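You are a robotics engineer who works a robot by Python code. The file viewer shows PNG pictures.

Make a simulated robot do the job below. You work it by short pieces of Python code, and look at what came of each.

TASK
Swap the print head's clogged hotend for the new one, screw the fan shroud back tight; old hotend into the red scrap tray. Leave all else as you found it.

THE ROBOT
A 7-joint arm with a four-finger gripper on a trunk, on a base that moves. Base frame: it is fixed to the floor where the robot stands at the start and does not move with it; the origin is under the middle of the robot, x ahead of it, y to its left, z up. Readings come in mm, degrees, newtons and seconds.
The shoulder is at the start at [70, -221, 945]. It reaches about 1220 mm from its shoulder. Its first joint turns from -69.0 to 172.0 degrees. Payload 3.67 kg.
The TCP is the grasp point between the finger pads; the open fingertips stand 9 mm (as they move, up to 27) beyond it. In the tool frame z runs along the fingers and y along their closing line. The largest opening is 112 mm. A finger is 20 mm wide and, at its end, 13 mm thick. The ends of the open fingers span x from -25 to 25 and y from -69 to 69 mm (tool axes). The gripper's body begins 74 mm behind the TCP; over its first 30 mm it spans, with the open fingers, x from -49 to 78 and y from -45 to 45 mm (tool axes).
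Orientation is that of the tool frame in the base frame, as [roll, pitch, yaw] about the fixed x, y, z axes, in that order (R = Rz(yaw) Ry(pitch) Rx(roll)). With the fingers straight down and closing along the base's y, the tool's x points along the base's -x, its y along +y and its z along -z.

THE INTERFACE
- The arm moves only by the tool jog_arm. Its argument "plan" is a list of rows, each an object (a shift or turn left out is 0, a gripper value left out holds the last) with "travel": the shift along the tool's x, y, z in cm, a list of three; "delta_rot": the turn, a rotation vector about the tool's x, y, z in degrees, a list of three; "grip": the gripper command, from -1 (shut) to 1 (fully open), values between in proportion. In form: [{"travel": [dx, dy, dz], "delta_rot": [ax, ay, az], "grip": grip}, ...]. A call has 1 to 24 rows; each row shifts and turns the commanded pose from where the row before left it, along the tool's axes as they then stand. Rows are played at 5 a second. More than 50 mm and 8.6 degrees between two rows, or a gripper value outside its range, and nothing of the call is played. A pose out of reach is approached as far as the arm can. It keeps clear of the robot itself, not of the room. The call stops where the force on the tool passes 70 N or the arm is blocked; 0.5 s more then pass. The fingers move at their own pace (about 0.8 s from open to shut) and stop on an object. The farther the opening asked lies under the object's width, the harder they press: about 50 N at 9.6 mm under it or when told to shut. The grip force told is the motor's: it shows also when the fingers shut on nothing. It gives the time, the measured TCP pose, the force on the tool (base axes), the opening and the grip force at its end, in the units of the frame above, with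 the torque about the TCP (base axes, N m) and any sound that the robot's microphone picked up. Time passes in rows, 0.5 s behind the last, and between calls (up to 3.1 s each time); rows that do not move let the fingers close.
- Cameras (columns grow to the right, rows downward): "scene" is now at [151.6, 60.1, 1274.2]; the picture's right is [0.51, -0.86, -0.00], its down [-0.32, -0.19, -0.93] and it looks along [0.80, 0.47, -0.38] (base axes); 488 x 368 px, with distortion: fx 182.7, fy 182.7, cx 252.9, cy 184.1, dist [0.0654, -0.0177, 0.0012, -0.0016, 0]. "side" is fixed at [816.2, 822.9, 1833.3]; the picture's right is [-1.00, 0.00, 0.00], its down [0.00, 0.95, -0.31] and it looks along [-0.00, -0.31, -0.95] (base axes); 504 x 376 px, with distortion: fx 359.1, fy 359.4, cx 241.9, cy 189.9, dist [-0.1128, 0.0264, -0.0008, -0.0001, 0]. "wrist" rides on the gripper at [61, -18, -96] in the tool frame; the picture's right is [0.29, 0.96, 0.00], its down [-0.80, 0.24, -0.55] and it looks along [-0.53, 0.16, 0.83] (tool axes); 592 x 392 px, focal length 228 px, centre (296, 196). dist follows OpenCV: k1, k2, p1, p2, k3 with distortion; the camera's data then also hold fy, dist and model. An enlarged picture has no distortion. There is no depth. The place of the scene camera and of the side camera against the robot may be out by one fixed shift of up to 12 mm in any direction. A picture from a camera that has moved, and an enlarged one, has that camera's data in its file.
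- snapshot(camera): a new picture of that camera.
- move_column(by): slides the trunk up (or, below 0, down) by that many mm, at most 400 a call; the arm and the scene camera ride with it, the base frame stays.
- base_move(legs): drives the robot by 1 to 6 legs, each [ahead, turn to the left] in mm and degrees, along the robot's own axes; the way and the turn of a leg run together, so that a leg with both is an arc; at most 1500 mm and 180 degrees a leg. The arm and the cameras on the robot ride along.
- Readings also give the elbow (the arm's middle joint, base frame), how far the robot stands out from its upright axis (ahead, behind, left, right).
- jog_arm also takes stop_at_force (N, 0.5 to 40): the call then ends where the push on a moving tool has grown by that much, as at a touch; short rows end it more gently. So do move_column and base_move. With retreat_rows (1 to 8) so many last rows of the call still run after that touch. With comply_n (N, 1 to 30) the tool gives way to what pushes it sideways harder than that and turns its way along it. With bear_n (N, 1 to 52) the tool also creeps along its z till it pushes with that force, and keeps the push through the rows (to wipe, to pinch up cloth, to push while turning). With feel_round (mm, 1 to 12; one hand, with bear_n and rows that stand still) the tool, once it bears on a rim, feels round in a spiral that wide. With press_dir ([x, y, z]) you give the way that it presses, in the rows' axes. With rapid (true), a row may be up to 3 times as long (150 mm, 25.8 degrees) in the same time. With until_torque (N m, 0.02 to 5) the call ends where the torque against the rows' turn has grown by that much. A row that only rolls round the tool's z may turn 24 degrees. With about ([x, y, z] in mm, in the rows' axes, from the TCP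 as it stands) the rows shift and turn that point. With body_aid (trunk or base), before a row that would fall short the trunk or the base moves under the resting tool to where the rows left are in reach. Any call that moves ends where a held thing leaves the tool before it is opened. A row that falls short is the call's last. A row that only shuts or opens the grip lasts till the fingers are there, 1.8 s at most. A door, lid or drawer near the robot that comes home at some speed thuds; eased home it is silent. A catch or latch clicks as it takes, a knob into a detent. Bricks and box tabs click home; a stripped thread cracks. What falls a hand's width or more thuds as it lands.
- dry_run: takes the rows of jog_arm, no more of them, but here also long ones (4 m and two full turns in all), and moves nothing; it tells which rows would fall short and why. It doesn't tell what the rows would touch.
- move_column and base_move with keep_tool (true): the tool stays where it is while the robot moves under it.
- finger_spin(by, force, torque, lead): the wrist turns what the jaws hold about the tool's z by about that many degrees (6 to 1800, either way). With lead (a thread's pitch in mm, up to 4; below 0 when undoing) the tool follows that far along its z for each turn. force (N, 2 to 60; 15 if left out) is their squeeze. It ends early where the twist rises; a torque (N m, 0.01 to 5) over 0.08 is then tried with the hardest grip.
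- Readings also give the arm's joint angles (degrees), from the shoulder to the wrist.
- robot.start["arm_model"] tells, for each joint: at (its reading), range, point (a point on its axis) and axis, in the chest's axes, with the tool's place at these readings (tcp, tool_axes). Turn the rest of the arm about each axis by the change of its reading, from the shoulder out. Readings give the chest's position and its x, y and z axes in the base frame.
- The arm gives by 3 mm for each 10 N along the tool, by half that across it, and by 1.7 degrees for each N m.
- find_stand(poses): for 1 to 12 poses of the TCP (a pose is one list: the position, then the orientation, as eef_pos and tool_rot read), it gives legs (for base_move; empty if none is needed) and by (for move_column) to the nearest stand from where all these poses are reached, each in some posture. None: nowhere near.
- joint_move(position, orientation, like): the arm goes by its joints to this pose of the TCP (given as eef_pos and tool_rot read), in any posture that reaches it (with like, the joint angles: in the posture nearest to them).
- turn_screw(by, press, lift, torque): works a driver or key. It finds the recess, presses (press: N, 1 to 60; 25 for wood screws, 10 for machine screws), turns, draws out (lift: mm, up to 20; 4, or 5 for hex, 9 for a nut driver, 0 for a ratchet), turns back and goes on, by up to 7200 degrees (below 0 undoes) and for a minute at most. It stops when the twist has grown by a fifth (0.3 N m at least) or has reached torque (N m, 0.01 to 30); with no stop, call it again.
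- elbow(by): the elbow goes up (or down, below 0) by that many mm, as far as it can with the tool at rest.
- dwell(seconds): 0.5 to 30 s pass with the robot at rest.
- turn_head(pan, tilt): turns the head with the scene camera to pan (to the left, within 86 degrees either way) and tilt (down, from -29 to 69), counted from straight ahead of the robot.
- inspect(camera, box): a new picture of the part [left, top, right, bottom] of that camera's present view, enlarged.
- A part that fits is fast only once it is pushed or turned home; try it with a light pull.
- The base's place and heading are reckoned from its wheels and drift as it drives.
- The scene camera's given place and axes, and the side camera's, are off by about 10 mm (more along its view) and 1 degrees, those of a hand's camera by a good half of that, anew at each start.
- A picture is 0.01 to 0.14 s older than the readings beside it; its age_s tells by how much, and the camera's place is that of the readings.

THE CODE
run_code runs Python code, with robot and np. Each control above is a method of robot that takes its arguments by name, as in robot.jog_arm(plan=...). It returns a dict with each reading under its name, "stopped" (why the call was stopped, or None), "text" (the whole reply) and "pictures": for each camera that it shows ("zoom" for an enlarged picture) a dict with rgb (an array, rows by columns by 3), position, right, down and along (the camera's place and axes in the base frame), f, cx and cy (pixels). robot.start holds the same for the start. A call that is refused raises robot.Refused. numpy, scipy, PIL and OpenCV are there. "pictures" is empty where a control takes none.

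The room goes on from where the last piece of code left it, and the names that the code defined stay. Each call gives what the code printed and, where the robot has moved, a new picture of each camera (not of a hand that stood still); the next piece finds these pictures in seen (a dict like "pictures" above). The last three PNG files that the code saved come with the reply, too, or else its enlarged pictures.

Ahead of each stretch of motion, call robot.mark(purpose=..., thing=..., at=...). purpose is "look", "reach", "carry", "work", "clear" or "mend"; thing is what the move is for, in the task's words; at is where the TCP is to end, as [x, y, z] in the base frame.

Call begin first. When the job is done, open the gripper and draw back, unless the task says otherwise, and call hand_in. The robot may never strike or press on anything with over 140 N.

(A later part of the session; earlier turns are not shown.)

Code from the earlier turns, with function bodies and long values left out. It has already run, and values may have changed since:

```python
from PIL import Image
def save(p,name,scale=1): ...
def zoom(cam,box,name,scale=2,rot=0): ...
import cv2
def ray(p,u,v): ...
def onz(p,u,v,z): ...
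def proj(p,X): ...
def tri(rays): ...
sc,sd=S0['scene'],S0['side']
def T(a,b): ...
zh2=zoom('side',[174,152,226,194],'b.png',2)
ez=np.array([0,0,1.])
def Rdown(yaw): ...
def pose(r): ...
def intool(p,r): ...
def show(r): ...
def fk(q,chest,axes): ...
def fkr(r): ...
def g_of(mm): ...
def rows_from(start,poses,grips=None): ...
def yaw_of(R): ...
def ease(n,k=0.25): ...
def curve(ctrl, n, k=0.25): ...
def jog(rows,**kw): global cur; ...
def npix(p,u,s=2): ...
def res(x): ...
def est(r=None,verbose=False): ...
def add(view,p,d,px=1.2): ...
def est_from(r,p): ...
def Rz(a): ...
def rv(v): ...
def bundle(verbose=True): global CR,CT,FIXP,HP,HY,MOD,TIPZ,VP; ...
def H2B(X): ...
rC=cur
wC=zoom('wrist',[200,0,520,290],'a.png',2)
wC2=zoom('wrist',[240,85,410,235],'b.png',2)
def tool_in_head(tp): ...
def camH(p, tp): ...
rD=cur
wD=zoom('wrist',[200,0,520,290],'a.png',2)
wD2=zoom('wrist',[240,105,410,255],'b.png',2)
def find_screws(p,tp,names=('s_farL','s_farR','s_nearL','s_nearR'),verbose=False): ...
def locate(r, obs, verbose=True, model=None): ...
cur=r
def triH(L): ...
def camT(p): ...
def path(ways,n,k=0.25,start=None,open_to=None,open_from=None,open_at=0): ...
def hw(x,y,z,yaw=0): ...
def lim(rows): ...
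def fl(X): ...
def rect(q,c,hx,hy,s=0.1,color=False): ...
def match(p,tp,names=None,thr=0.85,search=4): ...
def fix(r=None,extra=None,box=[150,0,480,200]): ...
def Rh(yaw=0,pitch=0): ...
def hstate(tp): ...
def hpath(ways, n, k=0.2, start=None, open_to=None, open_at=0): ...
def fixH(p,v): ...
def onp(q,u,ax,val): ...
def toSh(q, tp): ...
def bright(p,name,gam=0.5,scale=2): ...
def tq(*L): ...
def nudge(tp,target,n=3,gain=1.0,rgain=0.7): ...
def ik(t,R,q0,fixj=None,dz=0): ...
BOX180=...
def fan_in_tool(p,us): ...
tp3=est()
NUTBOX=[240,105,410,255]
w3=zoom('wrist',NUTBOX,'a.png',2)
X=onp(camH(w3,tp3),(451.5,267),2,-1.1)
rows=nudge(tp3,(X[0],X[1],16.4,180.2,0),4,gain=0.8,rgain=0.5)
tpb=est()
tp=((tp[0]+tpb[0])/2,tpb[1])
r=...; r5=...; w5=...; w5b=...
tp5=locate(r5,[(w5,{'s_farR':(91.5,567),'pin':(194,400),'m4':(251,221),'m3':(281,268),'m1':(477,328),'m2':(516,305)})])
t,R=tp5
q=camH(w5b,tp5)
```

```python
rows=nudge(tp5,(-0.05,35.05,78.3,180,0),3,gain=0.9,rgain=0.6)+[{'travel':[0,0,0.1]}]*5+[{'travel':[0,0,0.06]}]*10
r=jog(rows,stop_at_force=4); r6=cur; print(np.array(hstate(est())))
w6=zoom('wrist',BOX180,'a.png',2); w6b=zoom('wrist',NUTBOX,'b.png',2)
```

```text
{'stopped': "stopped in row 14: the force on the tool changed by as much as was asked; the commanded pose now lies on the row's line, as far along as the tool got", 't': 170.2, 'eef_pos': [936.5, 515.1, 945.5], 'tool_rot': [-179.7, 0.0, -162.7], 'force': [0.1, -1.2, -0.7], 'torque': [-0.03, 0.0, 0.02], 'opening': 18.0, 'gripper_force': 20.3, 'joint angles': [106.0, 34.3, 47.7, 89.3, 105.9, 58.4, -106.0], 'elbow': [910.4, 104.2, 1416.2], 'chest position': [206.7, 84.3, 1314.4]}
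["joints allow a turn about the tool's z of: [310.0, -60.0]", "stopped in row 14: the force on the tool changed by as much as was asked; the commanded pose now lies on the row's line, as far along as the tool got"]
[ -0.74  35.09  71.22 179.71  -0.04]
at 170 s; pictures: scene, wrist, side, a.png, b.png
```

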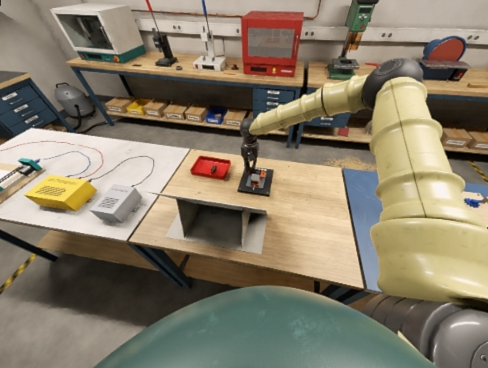

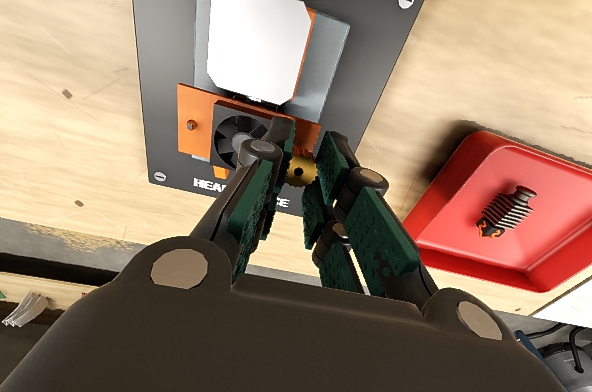

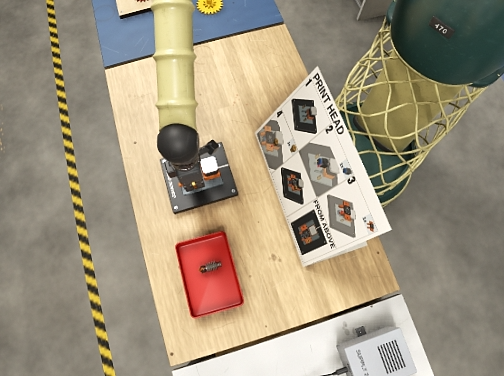

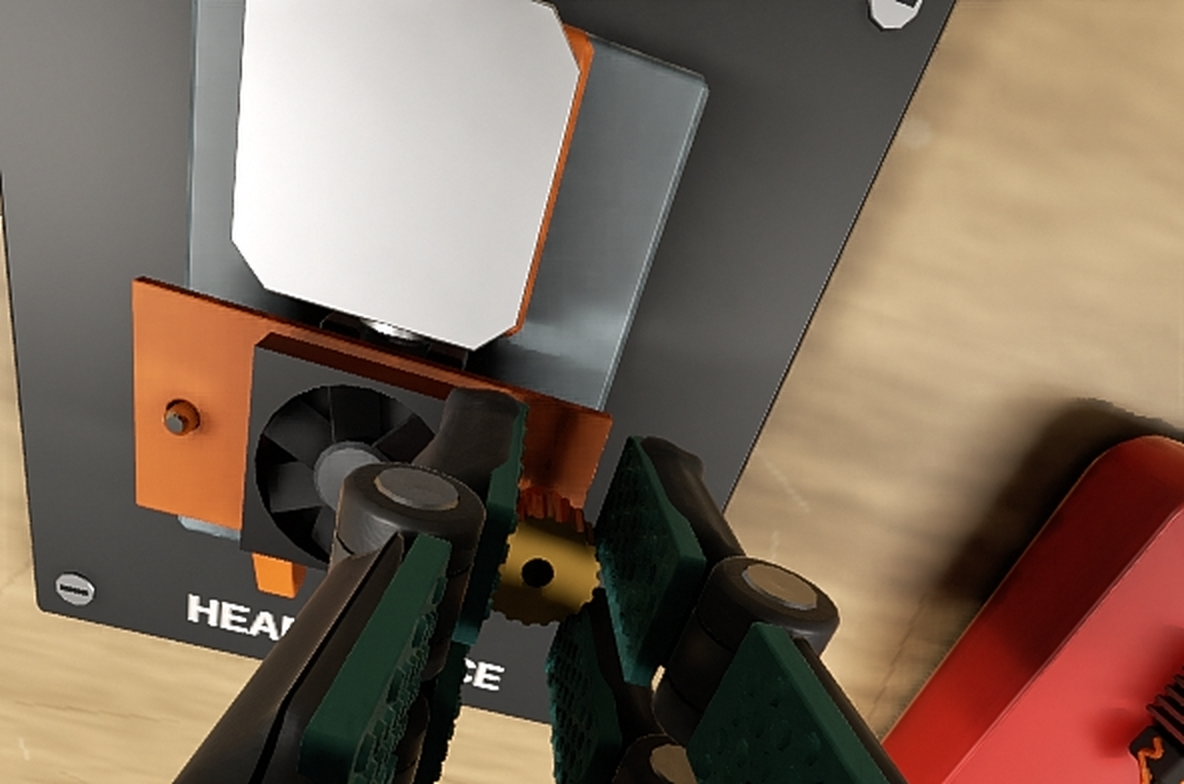

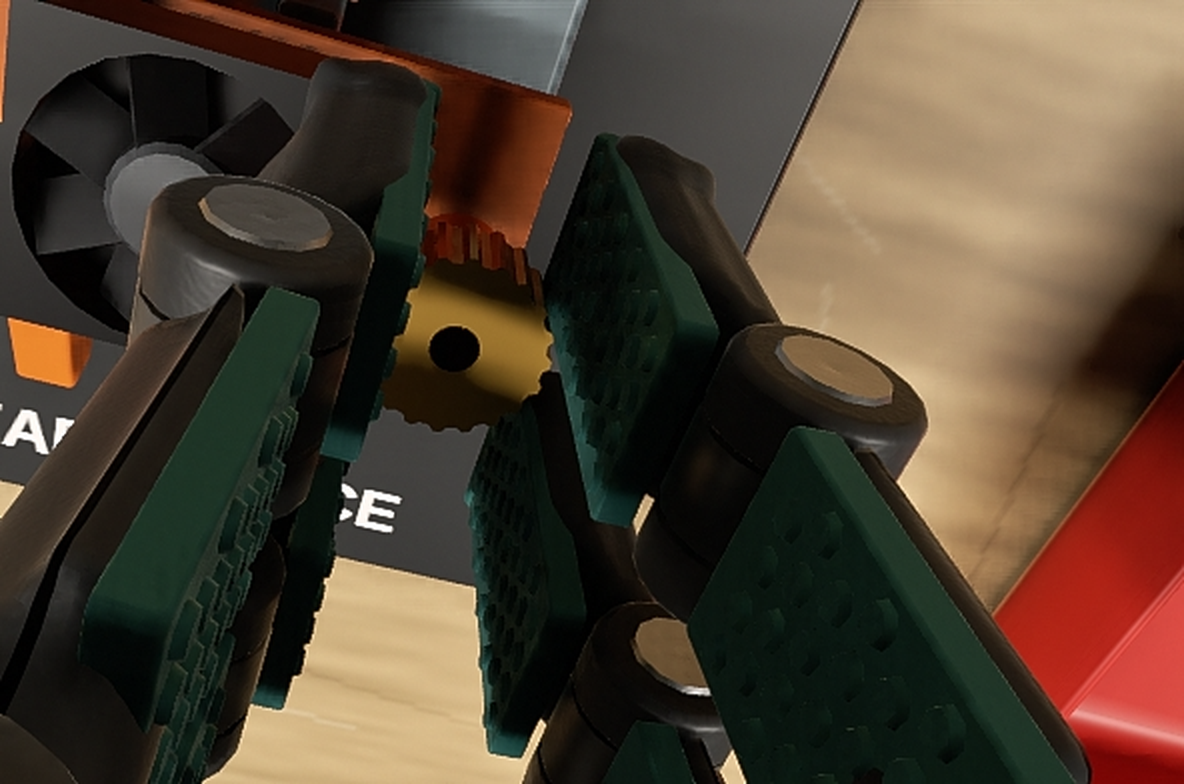

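```python
tp6=locate(r6,[(w6,{'s_farR':(74.5,589.5),'pin':(174,423),'m4':(230,238),'m3':(262,288),'m1':(473,351),'m2':(515,326)})])
t,R=tp6; print('nut bottom',Rz(HY).T@(t+R@[0,0,41.6]-HP))
```

```text
corr [ 0.51  0.48 -0.13 -0.03 -0.06  0.06] res [-0.62  0.32 -0.22  0.17 -0.21  2.2   1.25  0.19 -0.67 -0.82  0.31 -1.41]
tool in head (array([-0.12, 35.4 , 71.09]), array([-179.63,    0.  ,  179.76]))
nut bottom [-0.12 35.12 29.49]
at 170 s; pictures: none, as the robot has not moved
```

```python
robot.mark(purpose='work',thing='thumb nut of the fan shroud',at=fl(H2B([0,35,68.6])))
r=robot.finger_spin(by=1620,force=20,torque=0.45,lead=0.8); cur=r; show(r)
r7=cur; print(np.array(hstate(est())))
w7=zoom('wrist',[135,0,520,270],'a.png',2); w7b=zoom('wrist',NUTBOX,'b.png',2); s7=zoom('side',[174,152,226,194],'c.png',2)
```

```text
{'stopped': 'the twist at the wrist rose to the torque asked for', 't': 228.7, 'eef_pos': [937.4, 517.4, 940.0], 'tool_rot': [179.7, -0.1, 23.7], 'force': [0.5, 0.0, 0.3], 'torque': [0.02, -0.02, 0.0], 'opening': 26.6, 'gripper_force': 0.1, 'joint angles': [108.3, 31.8, 42.5, 89.1, 109.7, 54.6, 66.4], 'elbow': [899.7, 121.5, 1431.7], 'chest position': [206.5, 84.7, 1314.4]}
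['mean force: [-0.09, 1.0, -0.87]', 'fingers rolled: 1465.0', 'strokes: 10', 'stopped: the twist at the wrist rose to the torque asked for']
[-0.13 35.17 65.35  6.1  -0.1 ]
at 229 s; pictures: scene, wrist, side, a.png, b.png, c.png
```

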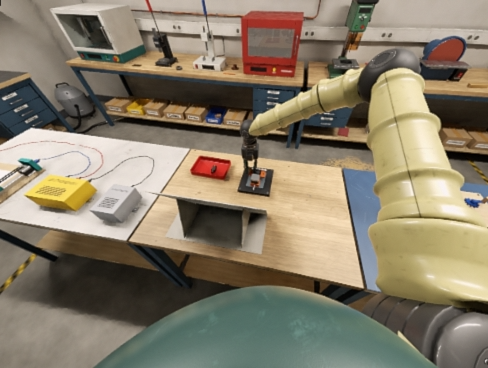

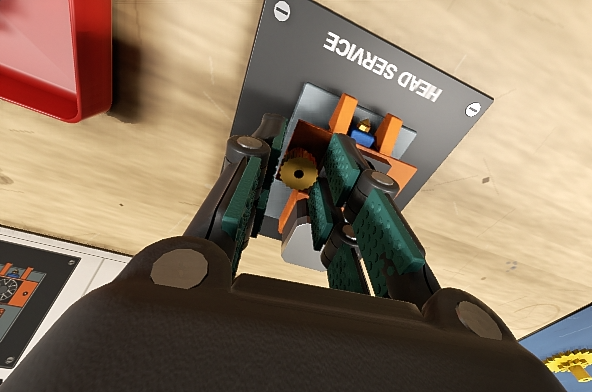

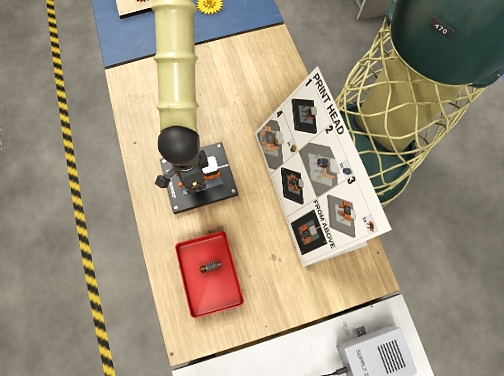

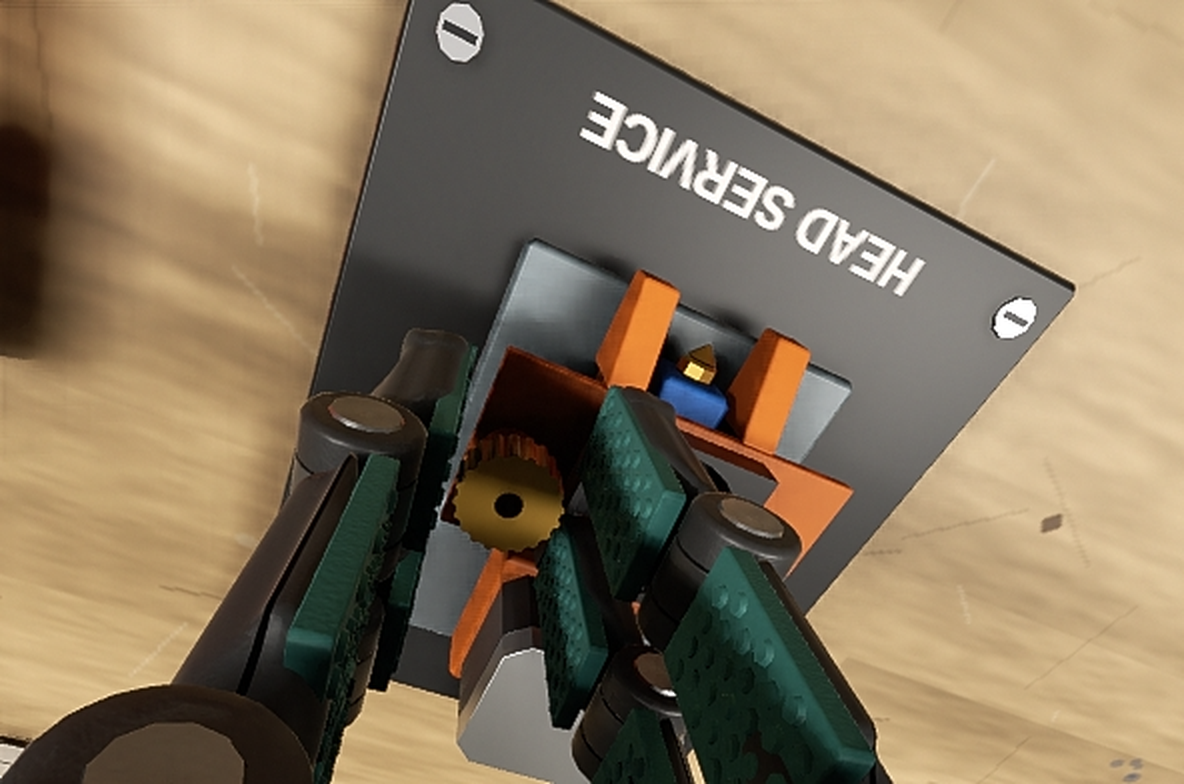

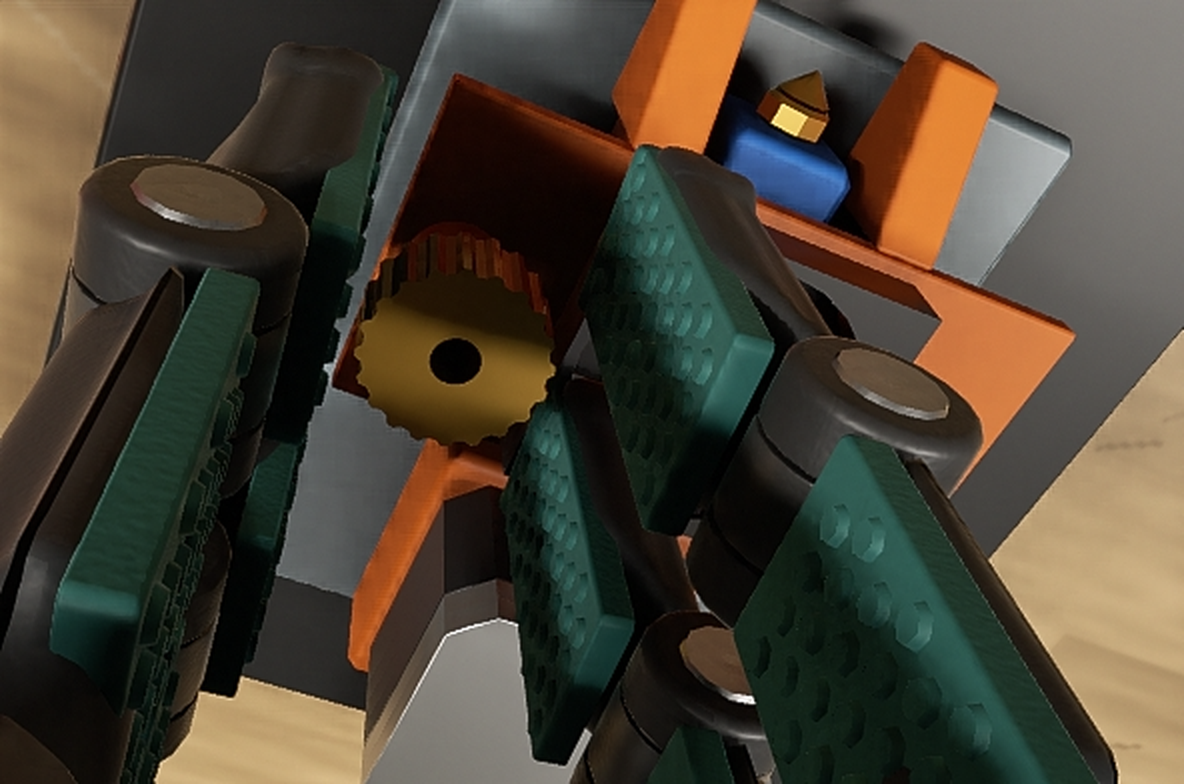

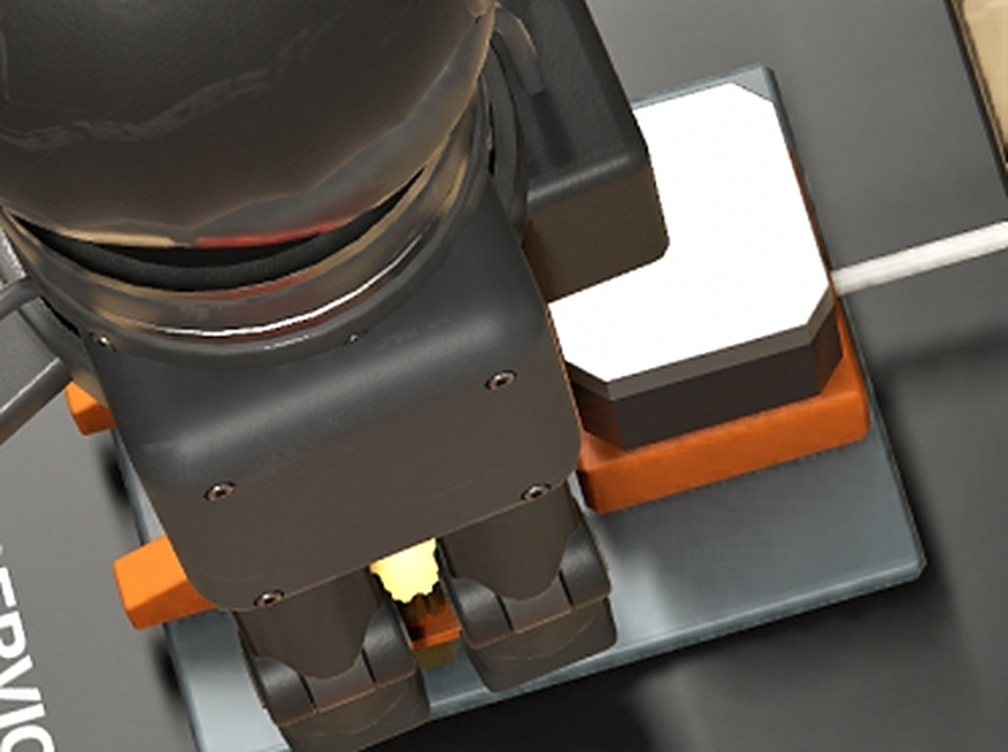

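```python
tp7=fix(r7,extra=[(w7b,{'m1':(498,618),'m2':(444,634)}),(w7,{'s_farL':(460,32),'s_farR':(1015,318)})],box=[200,0,520,210])
q=camH(w7b,tp7); print('nut top now',tri([ray(q,455.5/2,360.5/2),(np.array([*MOD['nut'][:2],0]),ez)]),'start',MOD['nut'])
print([onp(q,u,2,27) for u in[(455,80),(1076,336)]],MOD['sh_farL'],MOD['sh_farR'])
```

```text
['t0', 't1', 't2', 't3', 't4', 's_farR']
corr [-0.16 -0.4  -0.08  0.02  0.04  0.02] res [ 0.03  0.06 -0.04 -0.01 -0.1  -0.07 -0.17 -0.14 -0.23 -0.22 -0.17  0.
  0.62 -0.19  0.02  0.28 -0.04  0.02 -0.05  0.53]
tool in head (array([-0.4 , 34.83, 65.27]), array([179.73,  -0.07,   6.12]))
nut top now (array([-0.03, 34.94, 51.18]), [0.03, 0.03]) start [-0.04 34.96 51.04]
[array([21.59, 43.63, 27.  ]), array([ 21.77, -43.89,  27.  ])] [21.58 44.   27.36] [ 21.74 -43.78  26.8 ]
at 229 s; pictures: 250_zoom.png
```

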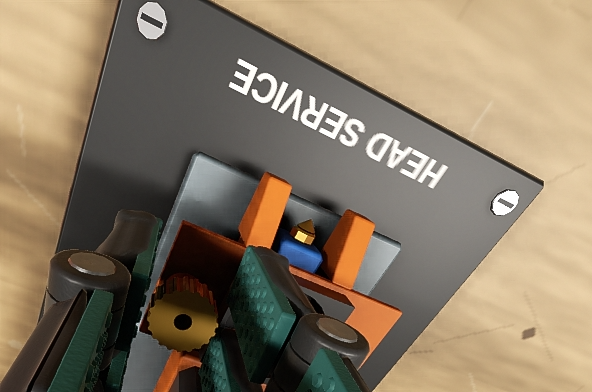

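```python
def hole(p,u0):
    g=cv2.resize(p['rgb'][:,:,0].astype(np.float32),None,fx=8,fy=8,interpolation=cv2.INTER_CUBIC); c=np.array(u0)*4; P_=[]
    for a in np.radians(np.arange(0,360,6)):
        rr=np.arange(50,130,0.5); xs=c[0]+rr*np.cos(a)-.5; ys=c[1]+rr*np.sin(a)-.5
        v=cv2.remap(g,xs[None].astype(np.float32),ys[None].astype(np.float32),cv2.INTER_LINEAR)[0]
        th=(v[:20].mean()+v[-20:].mean())/2; i=np.argmax(v>th); P_.append([xs[i]+.5,ys[i]+.5])
    return np.array(cv2.fitEllipse(np.array(P_,np.float32))[0])/4
for nm,rr_,pw,pz,u0,ex in(('start C',rC,wC,wC2,(457.5,377),{'m1':(523,611),'m2':(476,631)}),('start D',rD,wD,wD2,(452,340.5),{'m1':(528,593),'m2':(476,613)}),('now',r7,w7,w7b,(455.5,360.5),{'m1':(498,618),'m2':(444,634)})):
    tp_=locate(rr_,[(pw,match(pw,est_from(rr_,pw))),(pz,ex)],verbose=False); u=hole(pz,u0)
    print(nm,u,tri([ray(camH(pz,tp_),*(u/2)),(np.array([*MOD['nut'][:2],0]),ez)]))
```

```text
start C [457.37 377.67] (array([-0.02, 34.9 , 51.12]), [0.06, 0.06])
start D [452.92 341.5 ] (array([-0.04, 34.97, 51.23]), [0.0, 0.0])
now [455.57 361.5 ] (array([-0.03, 34.93, 51.41]), [0.03, 0.03])
at 229 s; pictures: none, as the robot has not moved
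```

```python
ims=[cv2.resize(p['rgb'][255:325,165:240].astype(np.uint8),None,fx=8,fy=8,interpolation=cv2.INTER_CUBIC) for p in(zh2,s7)]
Image.fromarray(np.hstack(ims)).save('a.png')
for p in(zh2,s7):
    g=p['rgb'][285:310,196:215,1].astype(float); top=g[:3].mean(); lo=np.percentile(g[-6:],50)
    print(p['cx'],p['cy'],top,lo,np.clip((g-lo)/(top-lo),0,1).sum(0).mean(), (g>(top+lo)/2).sum(0))
```

```text
627.5 339.8 254.71929824561403 32.0 13.58314711552414 [17 17 17 16 14 14 14 13 14 14 14 14 14 14 12 10 10  9  9]
627.5 339.8 254.5438596491228 32.0 13.87709893575089 [14 15 15 15 15 16 16 16 16 15 13 13 12 12 12 12 12 12 11]
at 229 s; pictures: a.png
```

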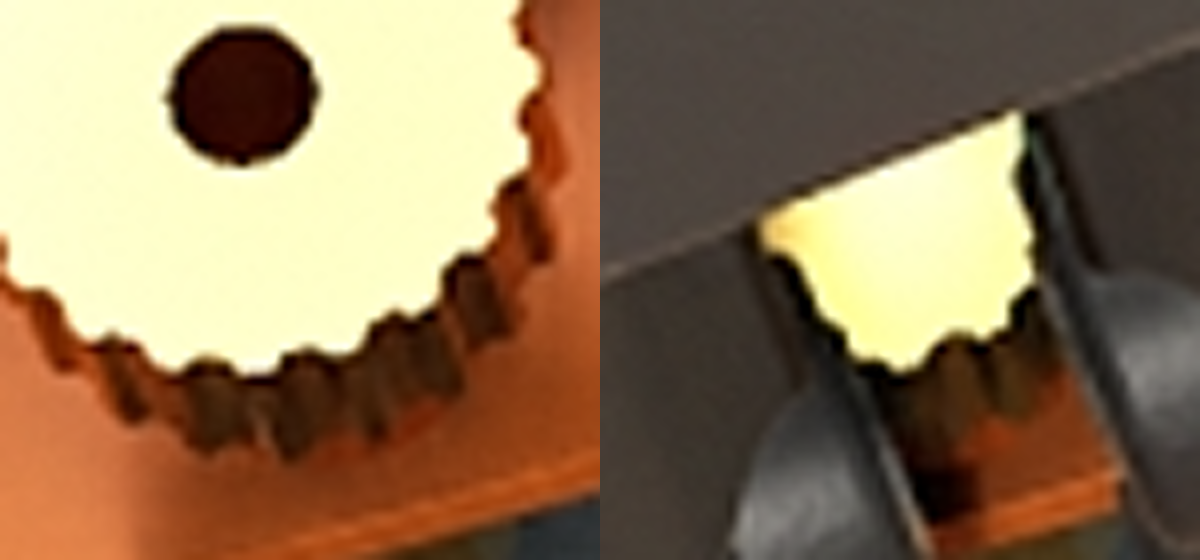

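```python
robot.mark(purpose='clear',thing='thumb nut of the fan shroud',at=fl(H2B([0,-90,260])))
rows=hpath([(-0.4,34.8,105,6.1),(-0.4,30,170,6.1),(0,-90,260,6.1)],13,k=0.35,start=tp7)
rows[0]['grip']=g_of(33)
for i,o in zip(range(5,10),(48,64,80,96,112)): rows[i]['grip']=g_of(o)
r=jog(rows)
sE=zoom('side',[174,152,226,194],'a.png',2)
print('nut hole, side camera: start',hole(zh2,(390.5,533.5)),'now',hole(sE,(390.5,533.5)))
zoom('scene',[185,145,295,205],'b.png',2)
now=robot.snapshot(camera='side')['pictures']['side']
Image.fromarray(np.hstack([sd['rgb'],now['rgb']]).astype(np.uint8)).resize((1512,564),Image.LANCZOS).save('c.png')
```

```text
limits (np.float64(2.5656488739435046), np.float64(0.2658718396321425))
{'stopped': None, 't': 231.8, 'eef_pos': [974.9, 397.0, 1134.6], 'tool_rot': [-180.0, -0.3, 23.9], 'force': [0.0, 0.5, 0.2], 'torque': [0.02, 0.0, 0.01], 'opening': 111.5, 'gripper_force': 0.0, 'joint angles': [127.6, 46.7, 41.2, 100.0, 112.6, 68.1, 59.9], 'elbow': [889.9, -46.9, 1524.4], 'chest position': [206.7, 84.3, 1314.4]}
["joints allow a turn about the tool's z of: [140.0, -230.0]"]
nut hole, side camera: start [390.77 534.01] now [391.16 534.46]
at 232 s; pictures: scene, wrist, side, a.png, b.png, c.png
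```

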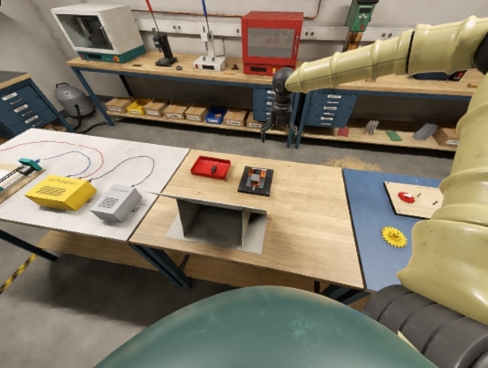

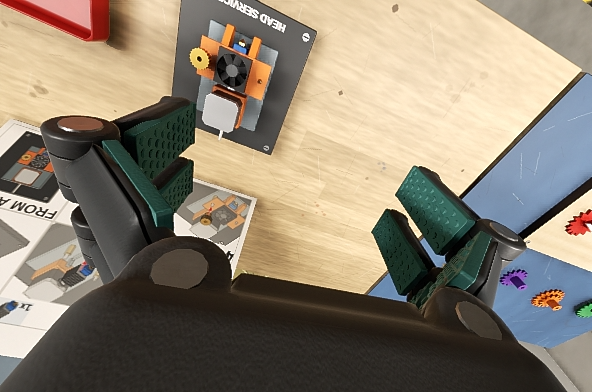

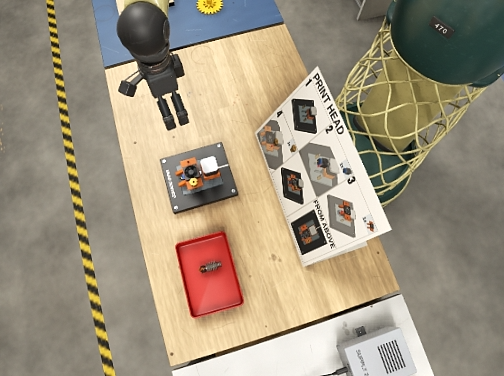

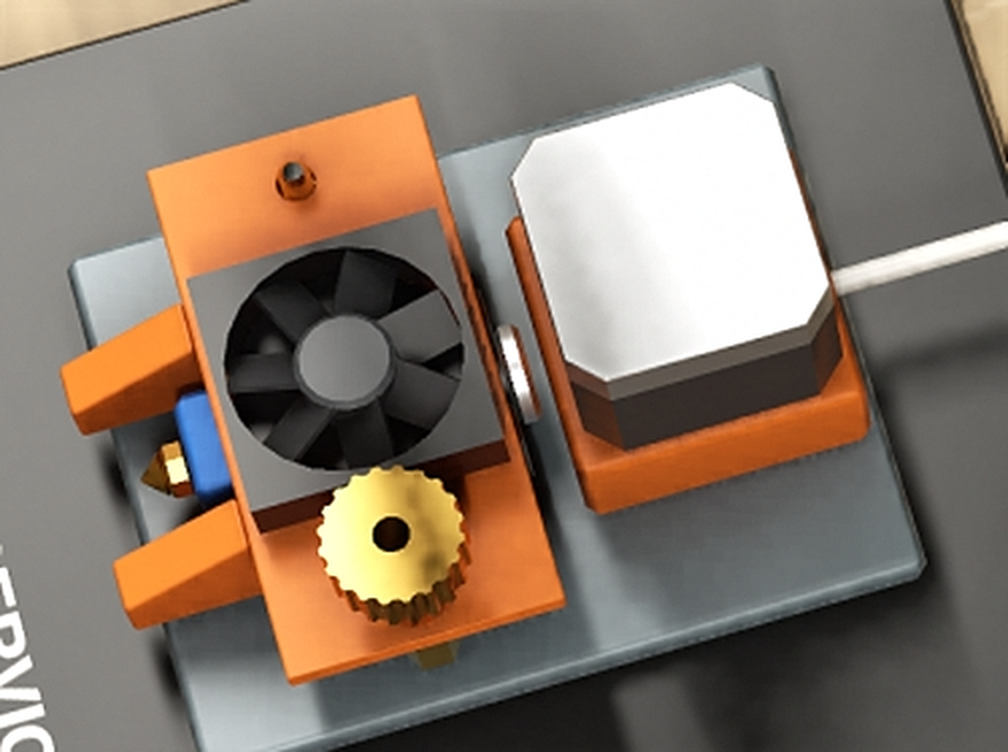

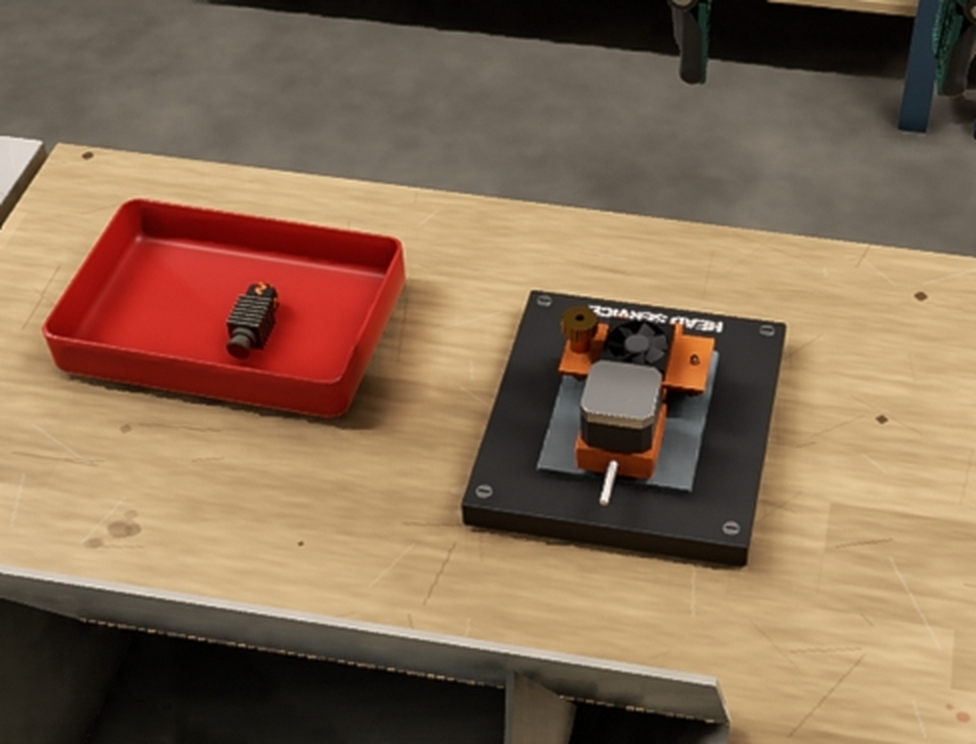

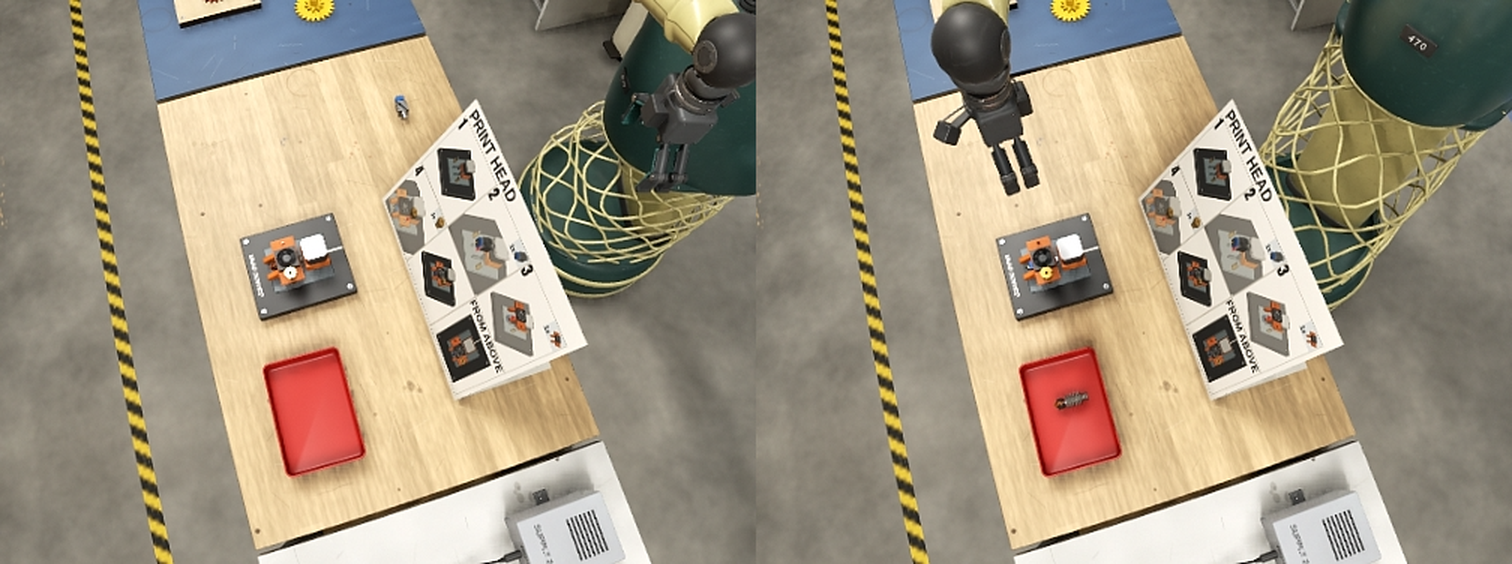

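Request:
hand_in()

```text
Handed in.
```

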